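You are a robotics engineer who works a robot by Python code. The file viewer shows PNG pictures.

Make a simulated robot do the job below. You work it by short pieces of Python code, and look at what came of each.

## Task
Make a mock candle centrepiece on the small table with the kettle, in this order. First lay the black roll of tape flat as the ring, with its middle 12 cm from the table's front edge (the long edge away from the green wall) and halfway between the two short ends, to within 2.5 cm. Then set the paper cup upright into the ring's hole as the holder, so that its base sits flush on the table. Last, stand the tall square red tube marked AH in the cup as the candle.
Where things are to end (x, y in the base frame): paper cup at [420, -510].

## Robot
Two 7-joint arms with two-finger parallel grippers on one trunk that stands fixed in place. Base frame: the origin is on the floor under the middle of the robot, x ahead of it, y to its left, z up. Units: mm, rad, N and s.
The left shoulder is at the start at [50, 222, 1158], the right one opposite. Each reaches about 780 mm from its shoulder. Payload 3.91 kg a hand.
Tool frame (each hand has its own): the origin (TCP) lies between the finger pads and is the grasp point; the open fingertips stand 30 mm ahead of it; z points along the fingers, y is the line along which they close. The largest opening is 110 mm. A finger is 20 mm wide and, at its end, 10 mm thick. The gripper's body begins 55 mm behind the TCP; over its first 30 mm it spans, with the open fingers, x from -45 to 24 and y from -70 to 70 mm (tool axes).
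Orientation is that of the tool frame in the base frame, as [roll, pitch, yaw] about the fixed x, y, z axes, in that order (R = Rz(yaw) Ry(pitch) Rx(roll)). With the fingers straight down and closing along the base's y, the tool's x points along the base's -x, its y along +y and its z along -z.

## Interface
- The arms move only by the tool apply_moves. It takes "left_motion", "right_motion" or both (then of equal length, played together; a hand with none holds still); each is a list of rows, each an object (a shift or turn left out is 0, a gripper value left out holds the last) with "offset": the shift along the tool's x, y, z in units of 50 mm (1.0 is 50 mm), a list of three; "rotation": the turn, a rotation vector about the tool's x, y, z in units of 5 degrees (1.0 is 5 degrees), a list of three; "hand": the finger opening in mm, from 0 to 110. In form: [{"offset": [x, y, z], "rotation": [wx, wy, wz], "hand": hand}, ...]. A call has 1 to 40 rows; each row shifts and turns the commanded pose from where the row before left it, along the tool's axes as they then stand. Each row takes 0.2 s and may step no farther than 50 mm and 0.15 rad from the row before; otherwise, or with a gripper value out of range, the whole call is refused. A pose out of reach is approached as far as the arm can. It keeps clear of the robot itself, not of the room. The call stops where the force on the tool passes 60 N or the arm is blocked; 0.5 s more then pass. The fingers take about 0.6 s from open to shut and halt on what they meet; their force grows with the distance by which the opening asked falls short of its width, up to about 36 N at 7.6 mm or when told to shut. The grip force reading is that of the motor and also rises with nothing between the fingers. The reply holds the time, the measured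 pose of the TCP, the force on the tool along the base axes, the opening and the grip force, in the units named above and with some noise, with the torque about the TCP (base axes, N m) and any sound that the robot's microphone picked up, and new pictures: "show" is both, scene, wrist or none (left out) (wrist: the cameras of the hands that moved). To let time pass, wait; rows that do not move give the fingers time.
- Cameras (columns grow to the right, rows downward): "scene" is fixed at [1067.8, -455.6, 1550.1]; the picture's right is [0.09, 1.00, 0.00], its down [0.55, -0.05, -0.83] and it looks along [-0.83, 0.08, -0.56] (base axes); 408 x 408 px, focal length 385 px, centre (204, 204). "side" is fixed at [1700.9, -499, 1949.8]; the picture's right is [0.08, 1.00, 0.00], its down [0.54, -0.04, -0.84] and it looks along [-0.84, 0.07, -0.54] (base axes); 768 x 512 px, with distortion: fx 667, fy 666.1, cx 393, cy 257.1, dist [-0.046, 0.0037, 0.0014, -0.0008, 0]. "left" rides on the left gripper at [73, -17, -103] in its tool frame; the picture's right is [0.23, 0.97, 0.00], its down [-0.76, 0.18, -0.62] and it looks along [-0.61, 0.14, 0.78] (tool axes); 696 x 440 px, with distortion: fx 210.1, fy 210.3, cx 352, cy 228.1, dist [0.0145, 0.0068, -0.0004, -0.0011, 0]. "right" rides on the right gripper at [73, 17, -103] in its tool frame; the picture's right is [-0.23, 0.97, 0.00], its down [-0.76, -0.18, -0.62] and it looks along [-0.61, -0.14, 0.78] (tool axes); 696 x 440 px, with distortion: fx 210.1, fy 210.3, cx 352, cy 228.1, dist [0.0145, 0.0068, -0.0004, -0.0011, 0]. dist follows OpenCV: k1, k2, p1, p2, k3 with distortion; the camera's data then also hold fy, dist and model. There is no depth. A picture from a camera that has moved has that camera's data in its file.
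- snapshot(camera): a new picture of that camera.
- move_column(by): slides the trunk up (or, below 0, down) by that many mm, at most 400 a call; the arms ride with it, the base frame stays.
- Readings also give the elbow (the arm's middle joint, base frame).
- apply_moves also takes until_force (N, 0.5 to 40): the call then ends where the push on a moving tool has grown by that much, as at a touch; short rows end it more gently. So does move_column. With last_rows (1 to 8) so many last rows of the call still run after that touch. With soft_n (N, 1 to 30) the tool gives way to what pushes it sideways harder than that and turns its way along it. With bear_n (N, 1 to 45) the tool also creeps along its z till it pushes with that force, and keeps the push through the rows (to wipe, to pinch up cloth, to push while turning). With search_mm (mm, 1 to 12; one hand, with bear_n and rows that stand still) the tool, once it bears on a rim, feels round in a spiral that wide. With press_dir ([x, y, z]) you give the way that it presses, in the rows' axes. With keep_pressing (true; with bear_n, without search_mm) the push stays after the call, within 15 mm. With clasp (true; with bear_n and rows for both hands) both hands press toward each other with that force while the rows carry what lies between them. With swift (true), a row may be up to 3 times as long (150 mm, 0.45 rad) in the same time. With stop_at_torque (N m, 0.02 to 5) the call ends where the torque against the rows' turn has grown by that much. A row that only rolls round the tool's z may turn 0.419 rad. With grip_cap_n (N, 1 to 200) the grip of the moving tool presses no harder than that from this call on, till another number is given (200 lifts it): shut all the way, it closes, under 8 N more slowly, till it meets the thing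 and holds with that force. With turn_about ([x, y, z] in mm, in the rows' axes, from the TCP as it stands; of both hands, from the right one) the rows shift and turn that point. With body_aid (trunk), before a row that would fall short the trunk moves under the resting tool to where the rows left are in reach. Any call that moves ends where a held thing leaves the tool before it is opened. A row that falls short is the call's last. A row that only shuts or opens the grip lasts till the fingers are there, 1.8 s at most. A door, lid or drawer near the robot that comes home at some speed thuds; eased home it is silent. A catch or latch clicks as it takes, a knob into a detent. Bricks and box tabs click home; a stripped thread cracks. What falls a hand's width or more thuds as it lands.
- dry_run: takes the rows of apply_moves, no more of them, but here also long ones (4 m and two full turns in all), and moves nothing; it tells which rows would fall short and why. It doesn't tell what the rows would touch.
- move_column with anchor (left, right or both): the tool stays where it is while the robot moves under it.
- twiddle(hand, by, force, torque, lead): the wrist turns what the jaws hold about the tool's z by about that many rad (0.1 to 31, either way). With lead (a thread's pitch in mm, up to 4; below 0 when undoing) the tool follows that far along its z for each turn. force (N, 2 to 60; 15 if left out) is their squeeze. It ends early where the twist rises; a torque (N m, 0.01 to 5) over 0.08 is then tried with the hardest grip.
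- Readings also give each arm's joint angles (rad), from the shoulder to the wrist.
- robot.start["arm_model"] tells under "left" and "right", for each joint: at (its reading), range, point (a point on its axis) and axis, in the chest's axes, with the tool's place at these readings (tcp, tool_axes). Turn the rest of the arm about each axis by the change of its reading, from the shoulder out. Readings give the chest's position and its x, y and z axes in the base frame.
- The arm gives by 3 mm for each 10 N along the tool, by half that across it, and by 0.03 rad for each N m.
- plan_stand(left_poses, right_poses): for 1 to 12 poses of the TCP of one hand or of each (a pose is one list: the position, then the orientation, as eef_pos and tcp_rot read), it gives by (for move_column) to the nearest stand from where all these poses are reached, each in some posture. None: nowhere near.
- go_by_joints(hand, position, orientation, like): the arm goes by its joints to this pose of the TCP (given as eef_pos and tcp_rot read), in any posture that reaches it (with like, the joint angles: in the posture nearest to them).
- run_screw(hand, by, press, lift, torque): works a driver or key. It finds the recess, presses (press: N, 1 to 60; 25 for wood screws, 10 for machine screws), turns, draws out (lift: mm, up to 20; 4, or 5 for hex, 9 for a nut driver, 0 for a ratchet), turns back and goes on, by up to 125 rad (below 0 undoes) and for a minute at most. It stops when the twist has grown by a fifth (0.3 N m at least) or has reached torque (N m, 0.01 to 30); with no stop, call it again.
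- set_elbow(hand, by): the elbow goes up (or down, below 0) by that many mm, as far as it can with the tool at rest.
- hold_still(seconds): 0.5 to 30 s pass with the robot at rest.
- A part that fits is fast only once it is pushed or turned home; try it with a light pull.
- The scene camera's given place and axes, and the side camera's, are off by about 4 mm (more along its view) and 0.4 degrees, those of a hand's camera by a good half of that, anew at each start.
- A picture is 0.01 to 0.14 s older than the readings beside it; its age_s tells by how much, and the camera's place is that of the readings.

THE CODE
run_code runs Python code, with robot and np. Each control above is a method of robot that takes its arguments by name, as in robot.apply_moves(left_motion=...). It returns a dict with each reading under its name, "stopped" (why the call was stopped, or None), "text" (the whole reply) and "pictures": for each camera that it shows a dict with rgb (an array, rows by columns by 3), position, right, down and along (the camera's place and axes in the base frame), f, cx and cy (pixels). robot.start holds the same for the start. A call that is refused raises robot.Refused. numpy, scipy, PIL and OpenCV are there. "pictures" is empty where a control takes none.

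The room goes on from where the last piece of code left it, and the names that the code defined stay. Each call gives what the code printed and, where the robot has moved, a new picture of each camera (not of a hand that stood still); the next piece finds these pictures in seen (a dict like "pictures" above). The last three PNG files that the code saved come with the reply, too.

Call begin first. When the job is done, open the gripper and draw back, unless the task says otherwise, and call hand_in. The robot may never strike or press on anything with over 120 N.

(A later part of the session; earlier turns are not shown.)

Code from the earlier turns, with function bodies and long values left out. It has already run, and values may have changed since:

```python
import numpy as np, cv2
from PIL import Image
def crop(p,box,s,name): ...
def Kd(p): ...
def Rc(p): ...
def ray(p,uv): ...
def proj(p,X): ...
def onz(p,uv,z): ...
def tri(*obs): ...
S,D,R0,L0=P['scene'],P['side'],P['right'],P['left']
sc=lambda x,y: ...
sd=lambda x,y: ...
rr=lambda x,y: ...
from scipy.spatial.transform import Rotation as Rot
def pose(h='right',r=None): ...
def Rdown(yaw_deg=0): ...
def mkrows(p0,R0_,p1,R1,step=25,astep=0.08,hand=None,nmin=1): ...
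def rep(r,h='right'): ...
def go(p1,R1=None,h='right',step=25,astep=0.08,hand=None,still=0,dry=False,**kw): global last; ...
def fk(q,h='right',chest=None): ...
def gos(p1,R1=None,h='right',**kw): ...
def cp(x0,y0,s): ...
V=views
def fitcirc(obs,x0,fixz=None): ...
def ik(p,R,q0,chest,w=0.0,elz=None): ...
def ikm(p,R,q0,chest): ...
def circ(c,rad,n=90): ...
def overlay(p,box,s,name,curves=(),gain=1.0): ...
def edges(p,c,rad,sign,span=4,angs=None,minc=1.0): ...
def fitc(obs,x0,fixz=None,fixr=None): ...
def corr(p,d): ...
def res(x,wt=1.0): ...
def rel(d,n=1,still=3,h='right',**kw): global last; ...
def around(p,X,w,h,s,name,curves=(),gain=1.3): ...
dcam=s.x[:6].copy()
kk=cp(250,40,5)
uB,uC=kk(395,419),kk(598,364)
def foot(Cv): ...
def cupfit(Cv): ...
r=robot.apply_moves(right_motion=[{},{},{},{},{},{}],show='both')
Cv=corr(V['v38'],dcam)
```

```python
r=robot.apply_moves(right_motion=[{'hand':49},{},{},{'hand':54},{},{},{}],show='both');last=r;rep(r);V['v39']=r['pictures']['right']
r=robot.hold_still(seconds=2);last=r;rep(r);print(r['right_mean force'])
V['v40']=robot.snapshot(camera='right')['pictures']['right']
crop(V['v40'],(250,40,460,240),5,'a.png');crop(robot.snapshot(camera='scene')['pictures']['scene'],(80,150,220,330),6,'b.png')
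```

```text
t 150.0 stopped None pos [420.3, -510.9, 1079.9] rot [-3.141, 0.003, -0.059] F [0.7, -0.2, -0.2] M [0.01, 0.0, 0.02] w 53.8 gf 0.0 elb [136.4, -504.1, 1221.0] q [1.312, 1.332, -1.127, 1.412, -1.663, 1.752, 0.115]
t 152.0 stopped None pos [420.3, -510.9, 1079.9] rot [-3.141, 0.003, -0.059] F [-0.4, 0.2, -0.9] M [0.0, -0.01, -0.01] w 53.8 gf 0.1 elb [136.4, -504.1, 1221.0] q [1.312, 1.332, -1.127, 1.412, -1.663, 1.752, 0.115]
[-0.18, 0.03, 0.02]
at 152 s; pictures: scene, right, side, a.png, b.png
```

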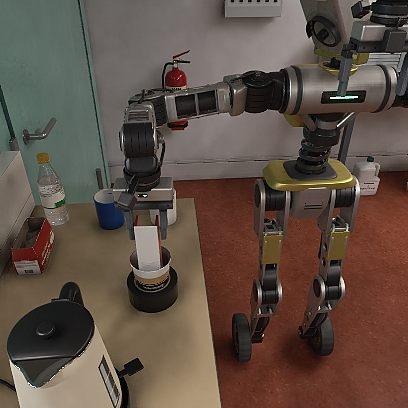

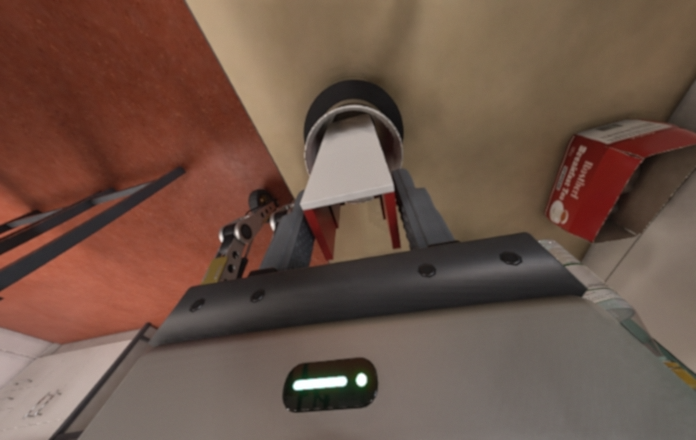

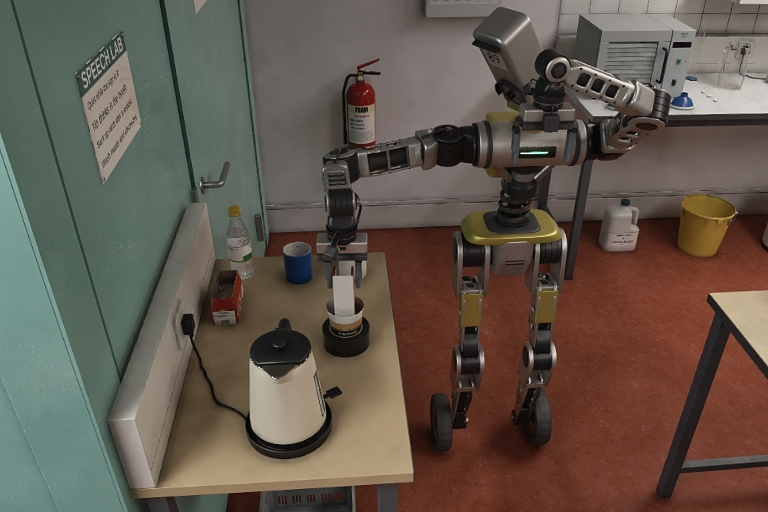

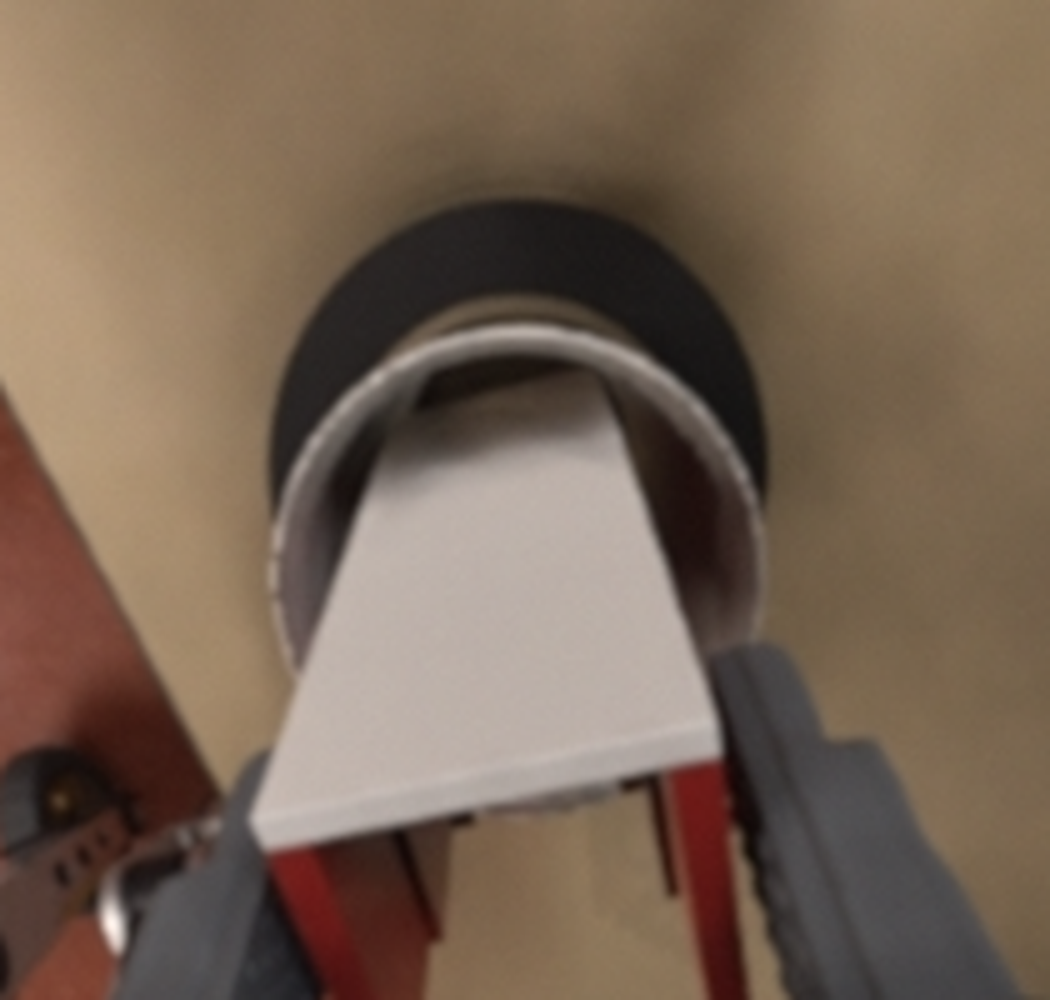

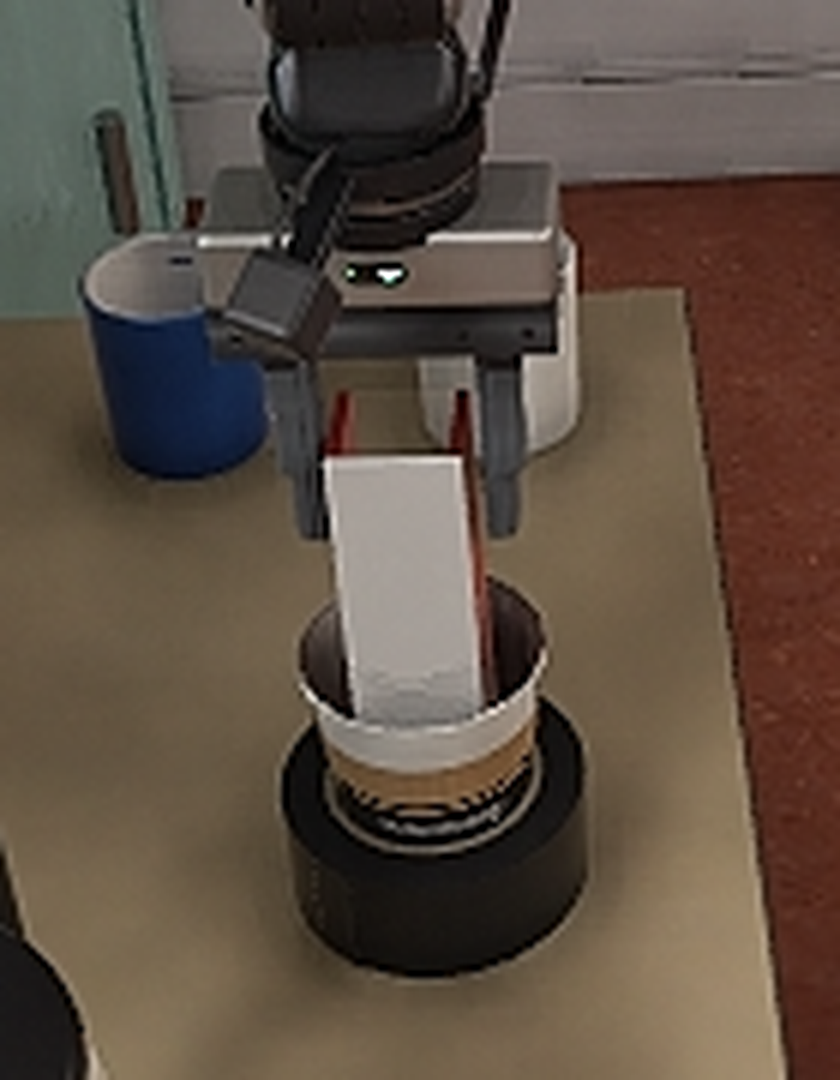

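```python
def shift(a,b,box):
    A=cv2.cvtColor(a['rgb'],cv2.COLOR_RGB2GRAY).astype(np.float32);B=cv2.cvtColor(b['rgb'],cv2.COLOR_RGB2GRAY).astype(np.float32)
    t=A[box[1]:box[3],box[0]:box[2]];W=np.array([[1,0,box[0]],[0,1,box[1]]],np.float32)
    cc_,W=cv2.findTransformECC(t,B,W,cv2.MOTION_TRANSLATION,(3,100,1e-5),None,3)
    return (W[:,2]-np.array(box[:2])).round(2),round(cc_,3)
box=(312,186,388,216)
print('38->39',shift(V['v38'],V['v39'],box),'39->40',shift(V['v39'],V['v40'],box))
r=robot.apply_moves(right_motion=[{'hand':66},{},{}]);last=r
for i in range(3):
    r=robot.hold_still(seconds=5);last=r
    w=robot.snapshot(camera='right')['pictures']['right'];print(r['time_s'],shift(V['v40'],w,box),r['right_mean force'])
crop(w,(250,40,460,240),5,'a.png')
```

```text
38->39 (array([ 0.16, -4.14]), 0.991) 39->40 (array([0.01, 0.07]), 0.998)
158.0 (array([-0.01, -0.01]), 0.999) [0.05, -0.01, -0.07]
163.0 (array([ 0.03, -0.05]), 0.999) [0.05, -0.06, -0.07]
168.0 (array([-0.04, -0.03]), 0.999) [-0.18, -0.02, 0.12]
at 168 s; pictures: scene, right, side, a.png
```

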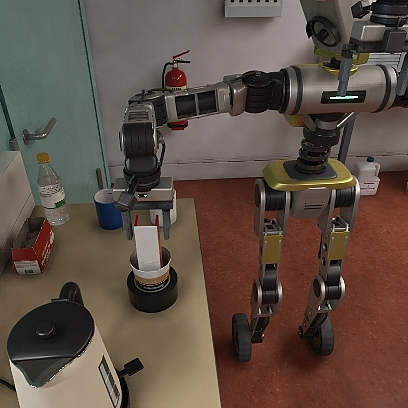

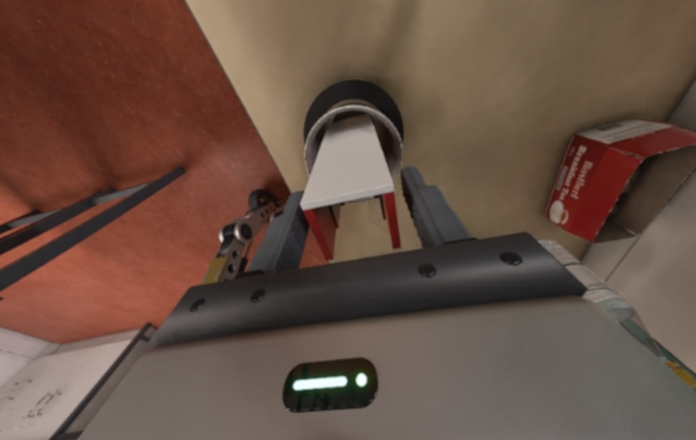

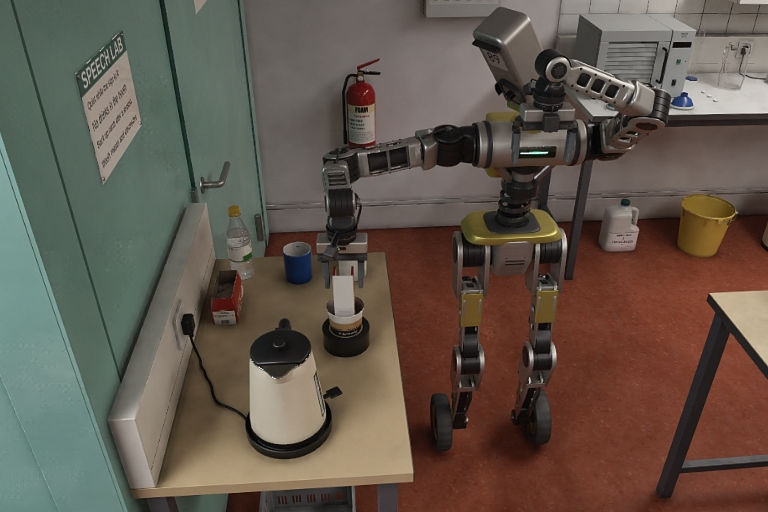

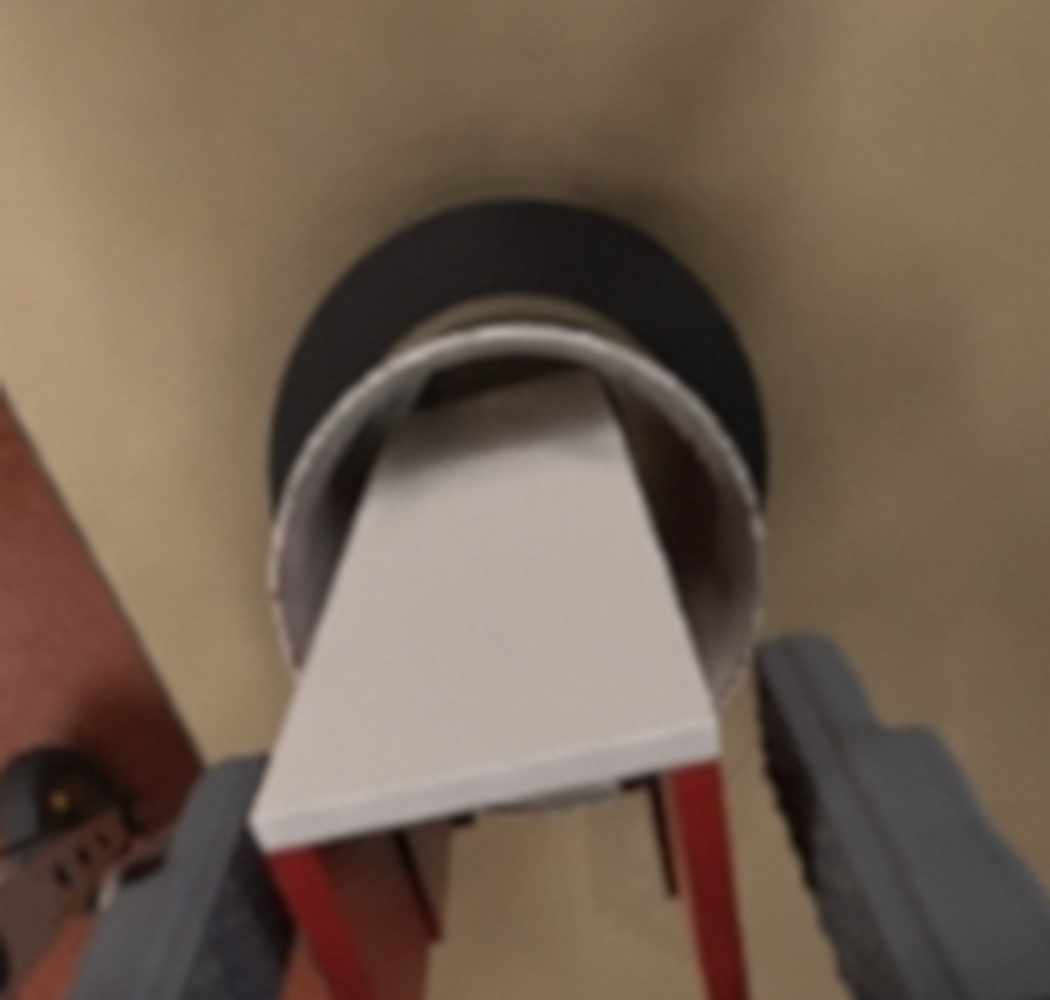

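```python
r=robot.apply_moves(right_motion=[{'hand':110},{},{},{}]);last=r
r=gos([420.3,-510.9,1160],Rdown(-183.5),step=10,still=2,show='wrist');V['v41']=r['pictures']['right']
assert last['right_eef_pos'][2]>1152
r=gos([330,-400,1160],Rdown(-183.5),step=20,still=1)
r=gos([290,-400,1150],Rdown(-40),step=20,astep=0.12,still=3,show='both');V['v42']=r['pictures']['right']
k42=around(corr(V['v42'],dcam),[420,-510,1020],90,90,5.5,'a.png',gain=1.5)
crop(r['pictures']['scene'],(80,170,220,330),6,'b.png')
d=np.abs(r['pictures']['side']['rgb'].astype(int)-D['rgb'].astype(int)).sum(2)
Image.fromarray(np.clip(d*2,0,255).astype(np.uint8)).crop((100,190,440,512)).resize((1020,966)).save('c.png')
```

```text
t 171.5 stopped None pos [420.0, -511.8, 1159.3] rot [-3.141, 0.002, -0.055] F [0.0, -0.5, 0.5] M [-0.01, -0.01, -0.05] w 109.8 gf 0.2 elb [155.6, -499.1, 1236.6] q [1.48, 1.269, -1.051, 1.34, -1.705, 1.986, 0.093]
t 173.7 stopped None pos [329.6, -398.8, 1158.2] rot [3.137, -0.001, -0.065] F [-0.2, 0.9, 0.7] M [0.01, 0.01, 0.0] w 109.8 gf 0.1 elb [92.0, -518.6, 1239.2] q [1.403, 1.491, -0.99, 2.0, -1.408, 1.951, 0.602]
t 178.5 stopped None pos [290.7, -399.0, 1150.0] rot [3.135, -0.003, 2.44] F [-0.4, -0.4, 0.0] M [-0.02, 0.04, 0.0] w 109.8 gf 0.2 elb [43.4, -521.2, 1250.4] q [1.299, 1.658, -0.922, 2.135, -1.337, 1.869, -1.92]
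a.png (287, 164, 467, 344) 5.5
Traceback (most recent call last):
  File "code45", line 9, in <module>
    d=np.abs(r['pictures']['side']['rgb'].astype(int)-D['rgb'].astype(int)).sum(2)
             ~~~~~~~~~~~~~^^^^^^^^
KeyError: 'side'
at 179 s; pictures: scene, right, side, a.png, b.png
```

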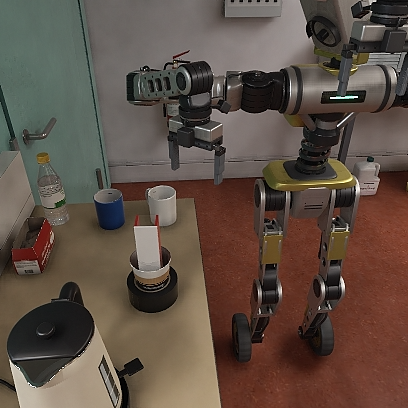

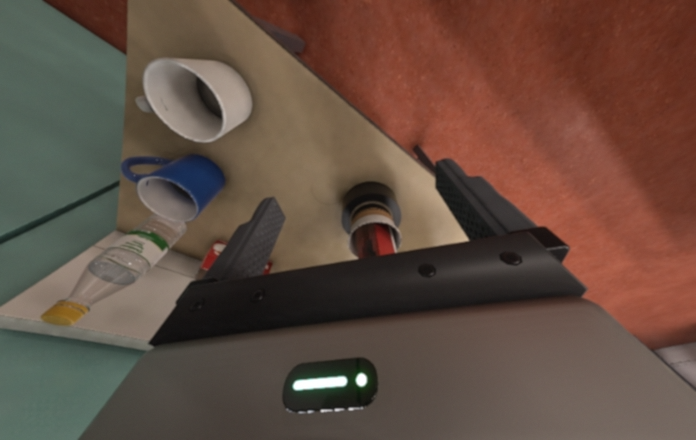

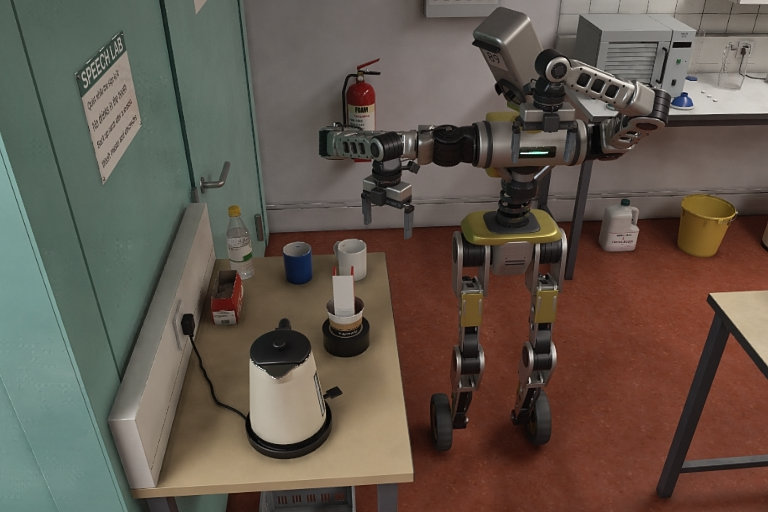

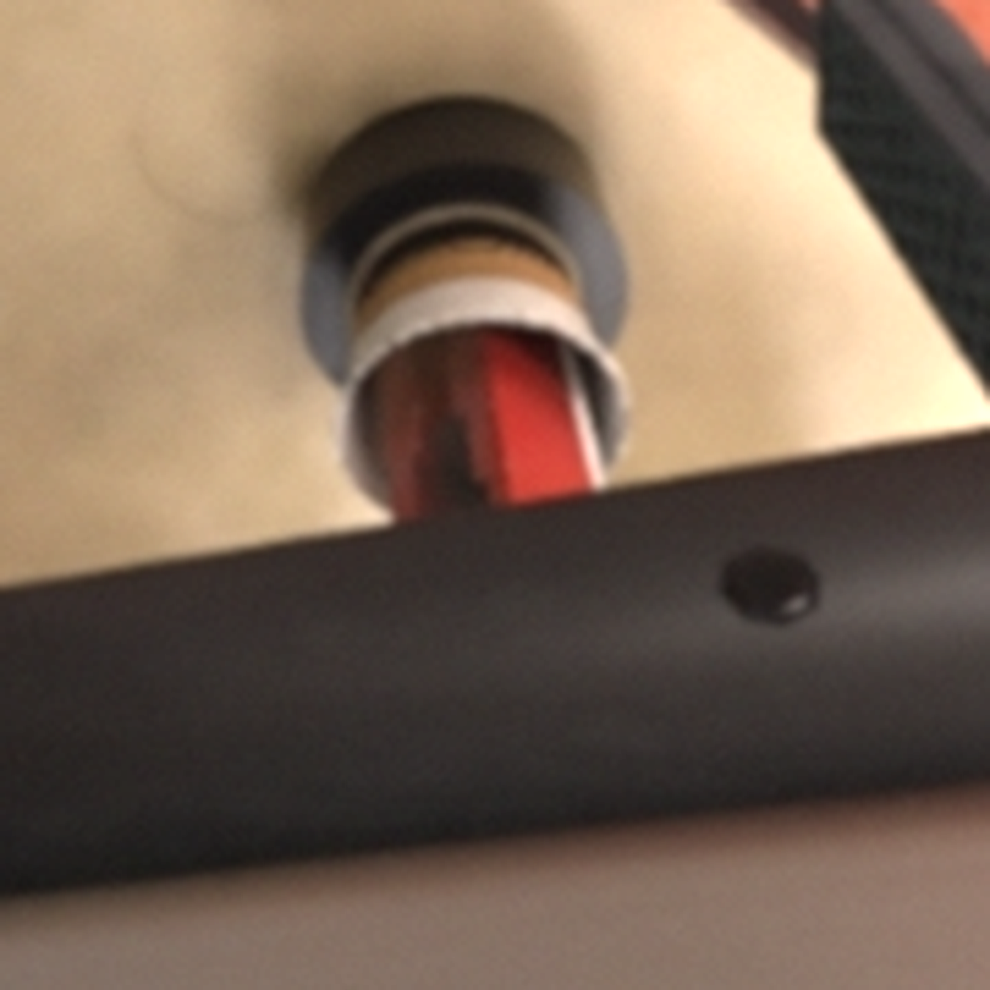

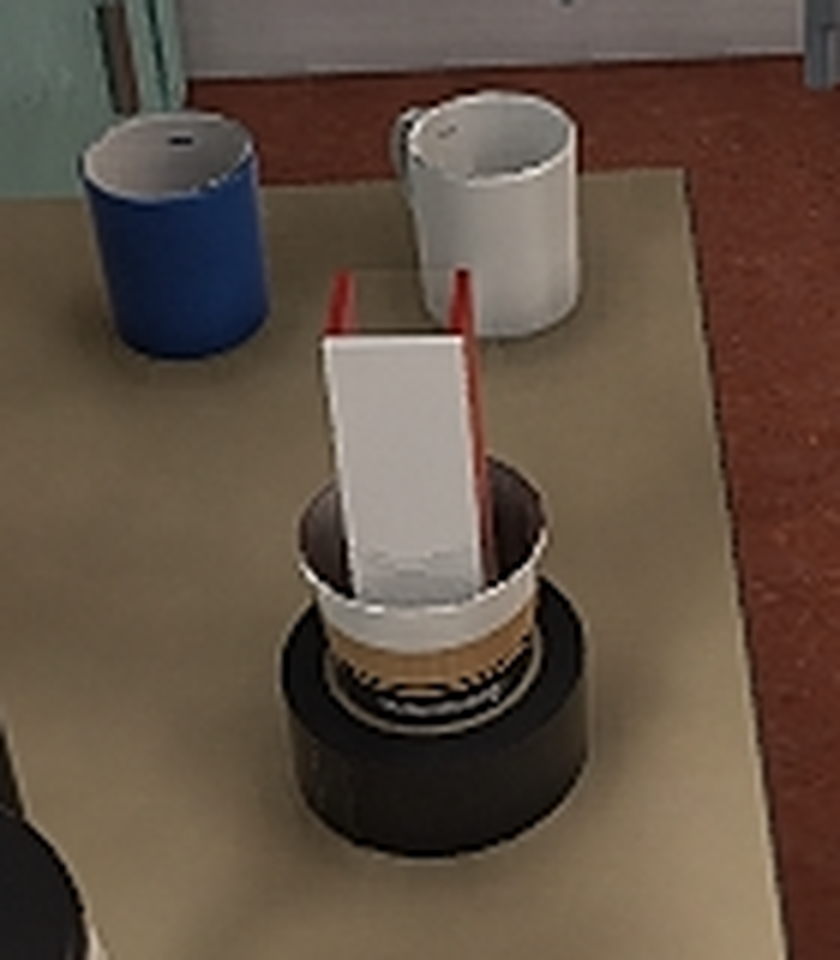

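```python
Rt=Rdown(-40)@Rot.from_euler('y',-35,degrees=True).as_matrix()
print(Rt[:,2])
r=gos([300,-400,1130],Rt,step=20,astep=0.1,still=3,show='wrist');V['v43']=r['pictures']['right']
Cv=corr(V['v43'],dcam)
k43=around(Cv,[420,-510,1020],90,90,5.5,'a.png',[circ([419,-510.5,928.5],57),circ([419.3,-510,991.2],45)],gain=1.4)
r=gos([290,-380,1160],Rdown(-60),step=20,astep=0.1,still=3)
sd3=robot.snapshot(camera='side')['pictures']['side']
d=np.abs(sd3['rgb'].astype(int)-D['rgb'].astype(int)).sum(2)
Image.fromarray(np.clip(d*2,0,255).astype(np.uint8)).crop((100,190,440,512)).resize((1020,966)).save('c.png')
crop(sd3,(100,190,440,512),3,'b.png')
C9=corr(V['v9'],dcam)
print('table corners',onz(C9,(129.5,180.5),880),onz(C9,(661,36.5),880))
```

```text
[ 0.44 -0.37 -0.82]
DRY: right hand would fall short: row 7 (row 7: joint 4 at its end (1 is at the shoulder); short by 3.0 mm and 0.07 rad; the last pose is in reach with the trunk moved by -50.0 mm; with body_aid the robot looks for a place from which the rows are in reach)
Traceback (most recent call last):
  File "code46", line 4, in <module>
    r=gos([300,-400,1130],Rt,step=20,astep=0.1,still=3,show='wrist');V['v43']=r['pictures']['right']
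  File "code6", line 9, in gos
    print('DRY:',t); raise RuntimeError('not in reach')
                     ^^^^^^^^^^^^^^^^^^^^^^^^^^^^^^^^^^
RuntimeError: not in reach
at 179 s; pictures: scene, side
```

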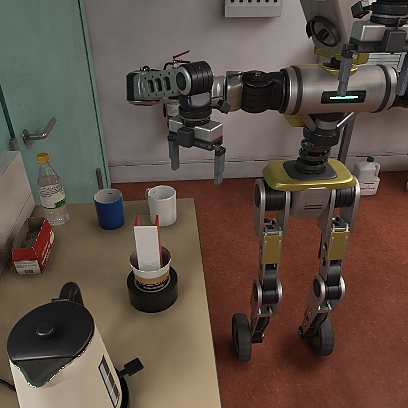

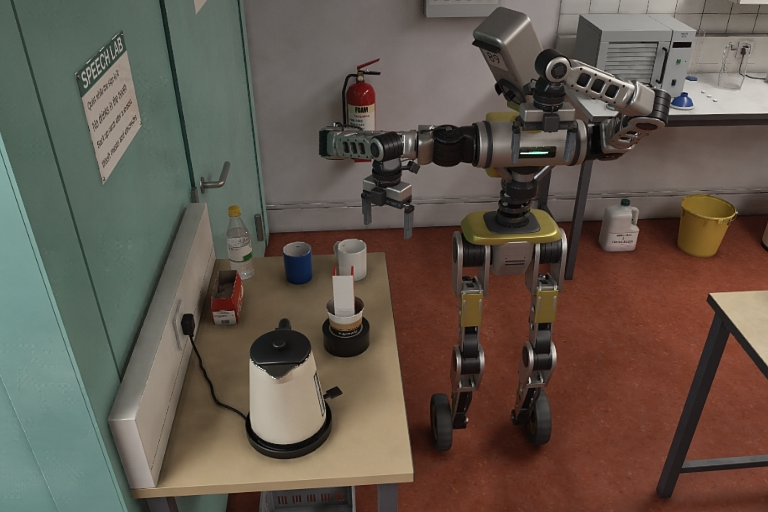

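```python
Rt=Rdown(-35)@Rot.from_euler('y',-27,degrees=True).as_matrix()
r=gos([315,-425,1150],Rt,step=15,astep=0.1,still=3,show='wrist');V['v43']=r['pictures']['right']
Cv=corr(V['v43'],dcam)
k43=around(Cv,[420,-510,1020],90,90,5.5,'a.png',[circ([419,-510.5,928.5],57),circ([419.3,-510,991.2],45)],gain=1.4)
r=gos([290,-380,1160],Rdown(-60),step=20,astep=0.1,still=3)
sd3=robot.snapshot(camera='side')['pictures']['side']
d=np.abs(sd3['rgb'].astype(int)-D['rgb'].astype(int)).sum(2)
Image.fromarray(np.clip(d*2,0,255).astype(np.uint8)).crop((100,190,440,512)).resize((1020,966)).save('c.png')
crop(sd3,(100,190,440,512),3,'b.png')
C9=corr(V['v9'],dcam)
print('table corners',onz(C9,(129.5,180.5),880),onz(C9,(661,36.5),880))
```

```text
t 180.2 stopped None pos [315.7, -426.2, 1151.1] rot [-3.136, 0.474, 2.534] F [-0.3, 0.2, 0.4] M [-0.03, 0.02, -0.03] w 109.8 gf 0.0 elb [-2.4, -516.1, 1263.0] q [1.285, 1.817, -0.962, 2.353, -1.726, 1.571, -1.991]
a.png (266, 87, 446, 267) 5.5
t 182.3 stopped None pos [288.9, -379.1, 1158.5] rot [-3.141, -0.004, 2.097] F [-0.6, -0.4, 0.2] M [0.01, 0.0, -0.01] w 109.8 gf 0.0 elb [59.9, -517.1, 1244.8] q [1.286, 1.6, -0.853, 2.169, -1.306, 1.92, -1.478]
table corners [  11.44 -388.74  880.  ] [ 830.39 -388.51  880.  ]
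at 182 s; pictures: scene, right, side, a.png, c.png, b.png
```

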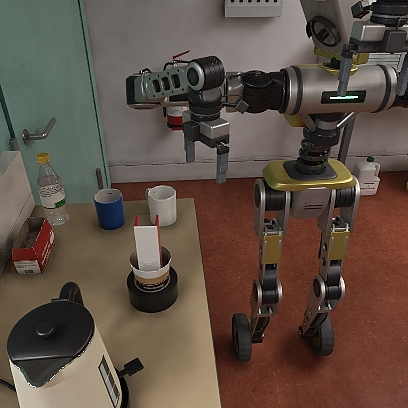

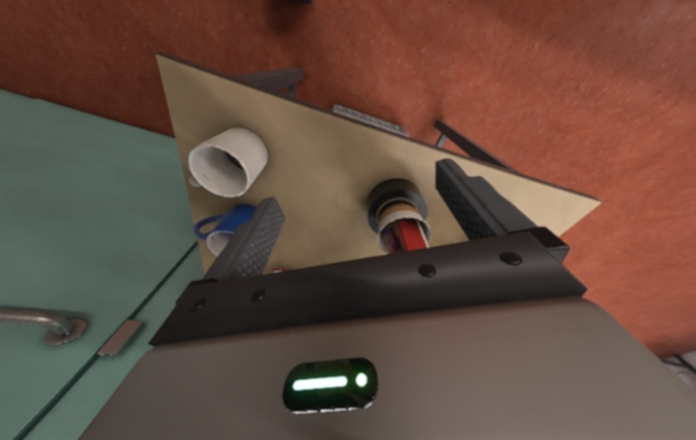

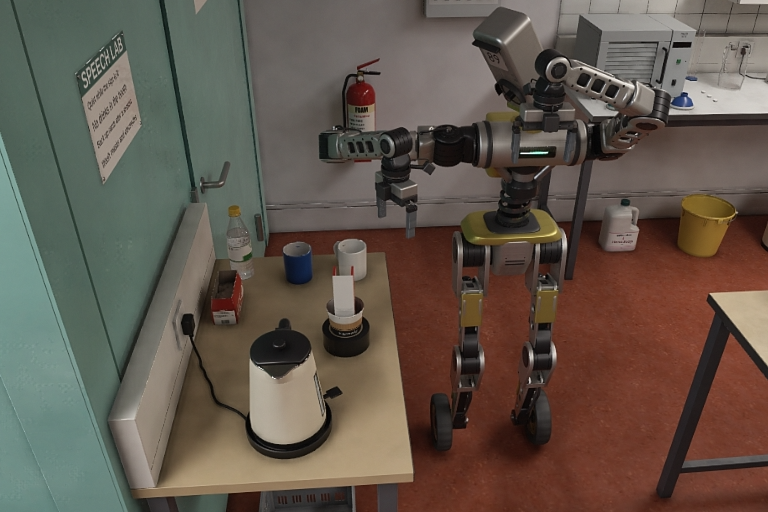

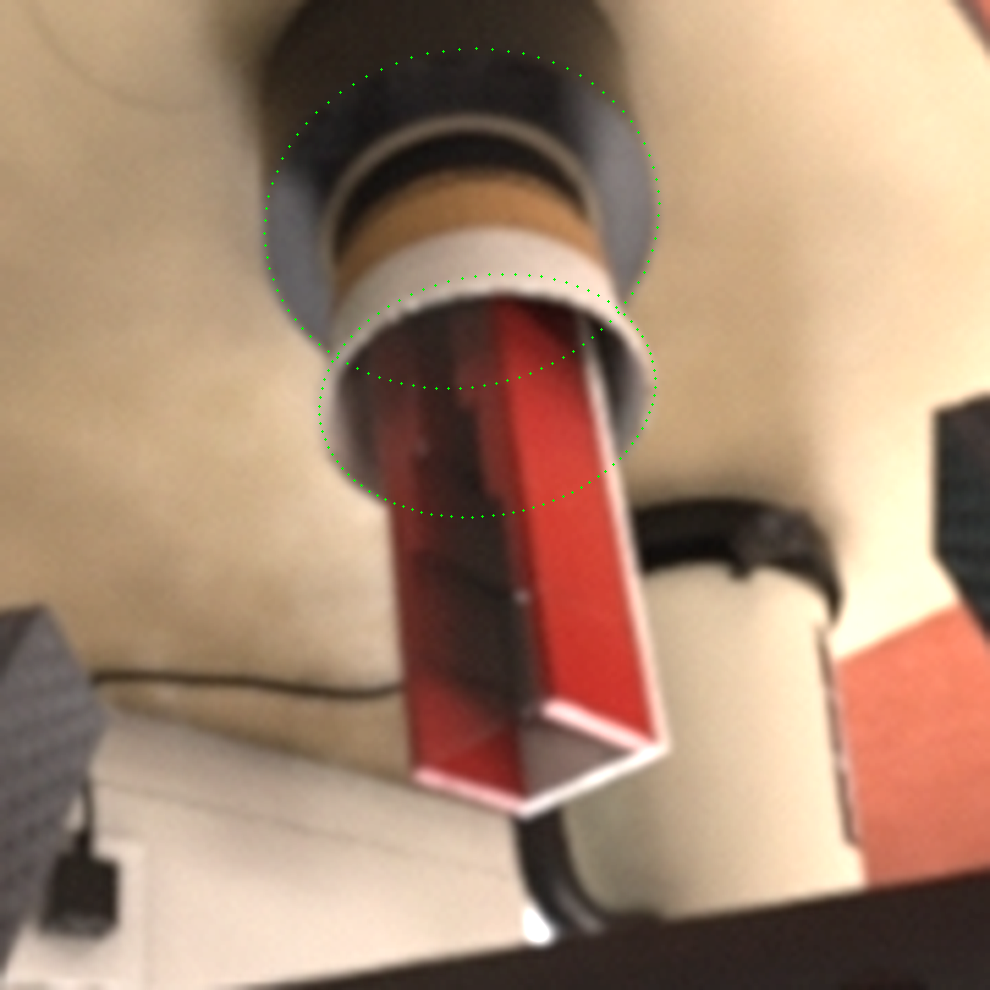

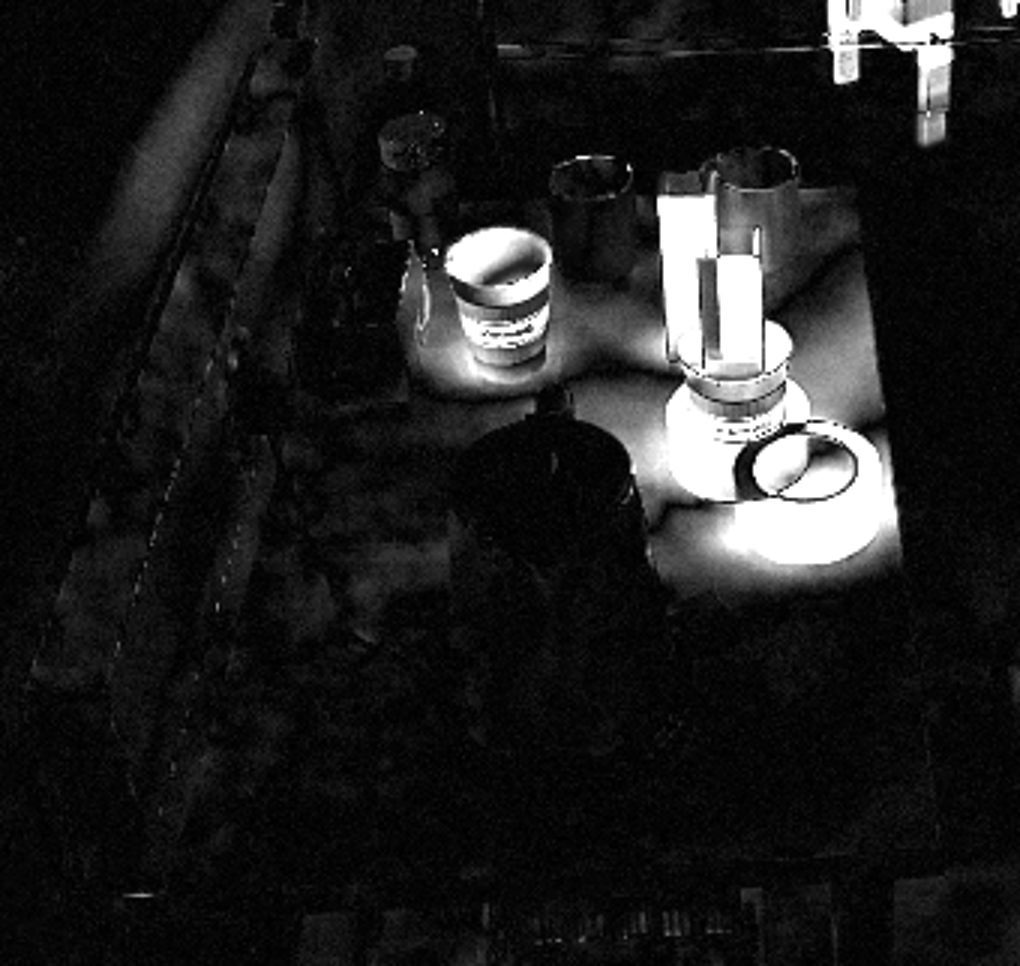

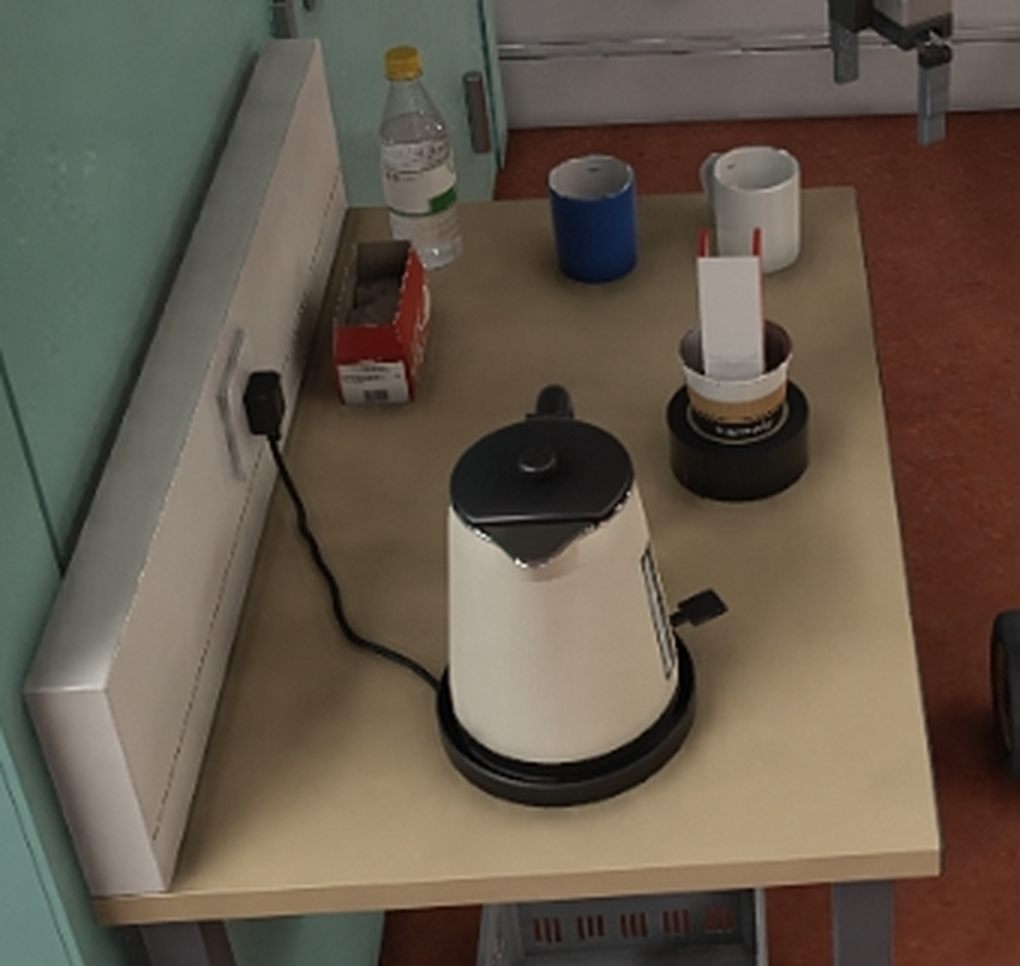

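Request:
hand_in()

```text
Handed in.
```

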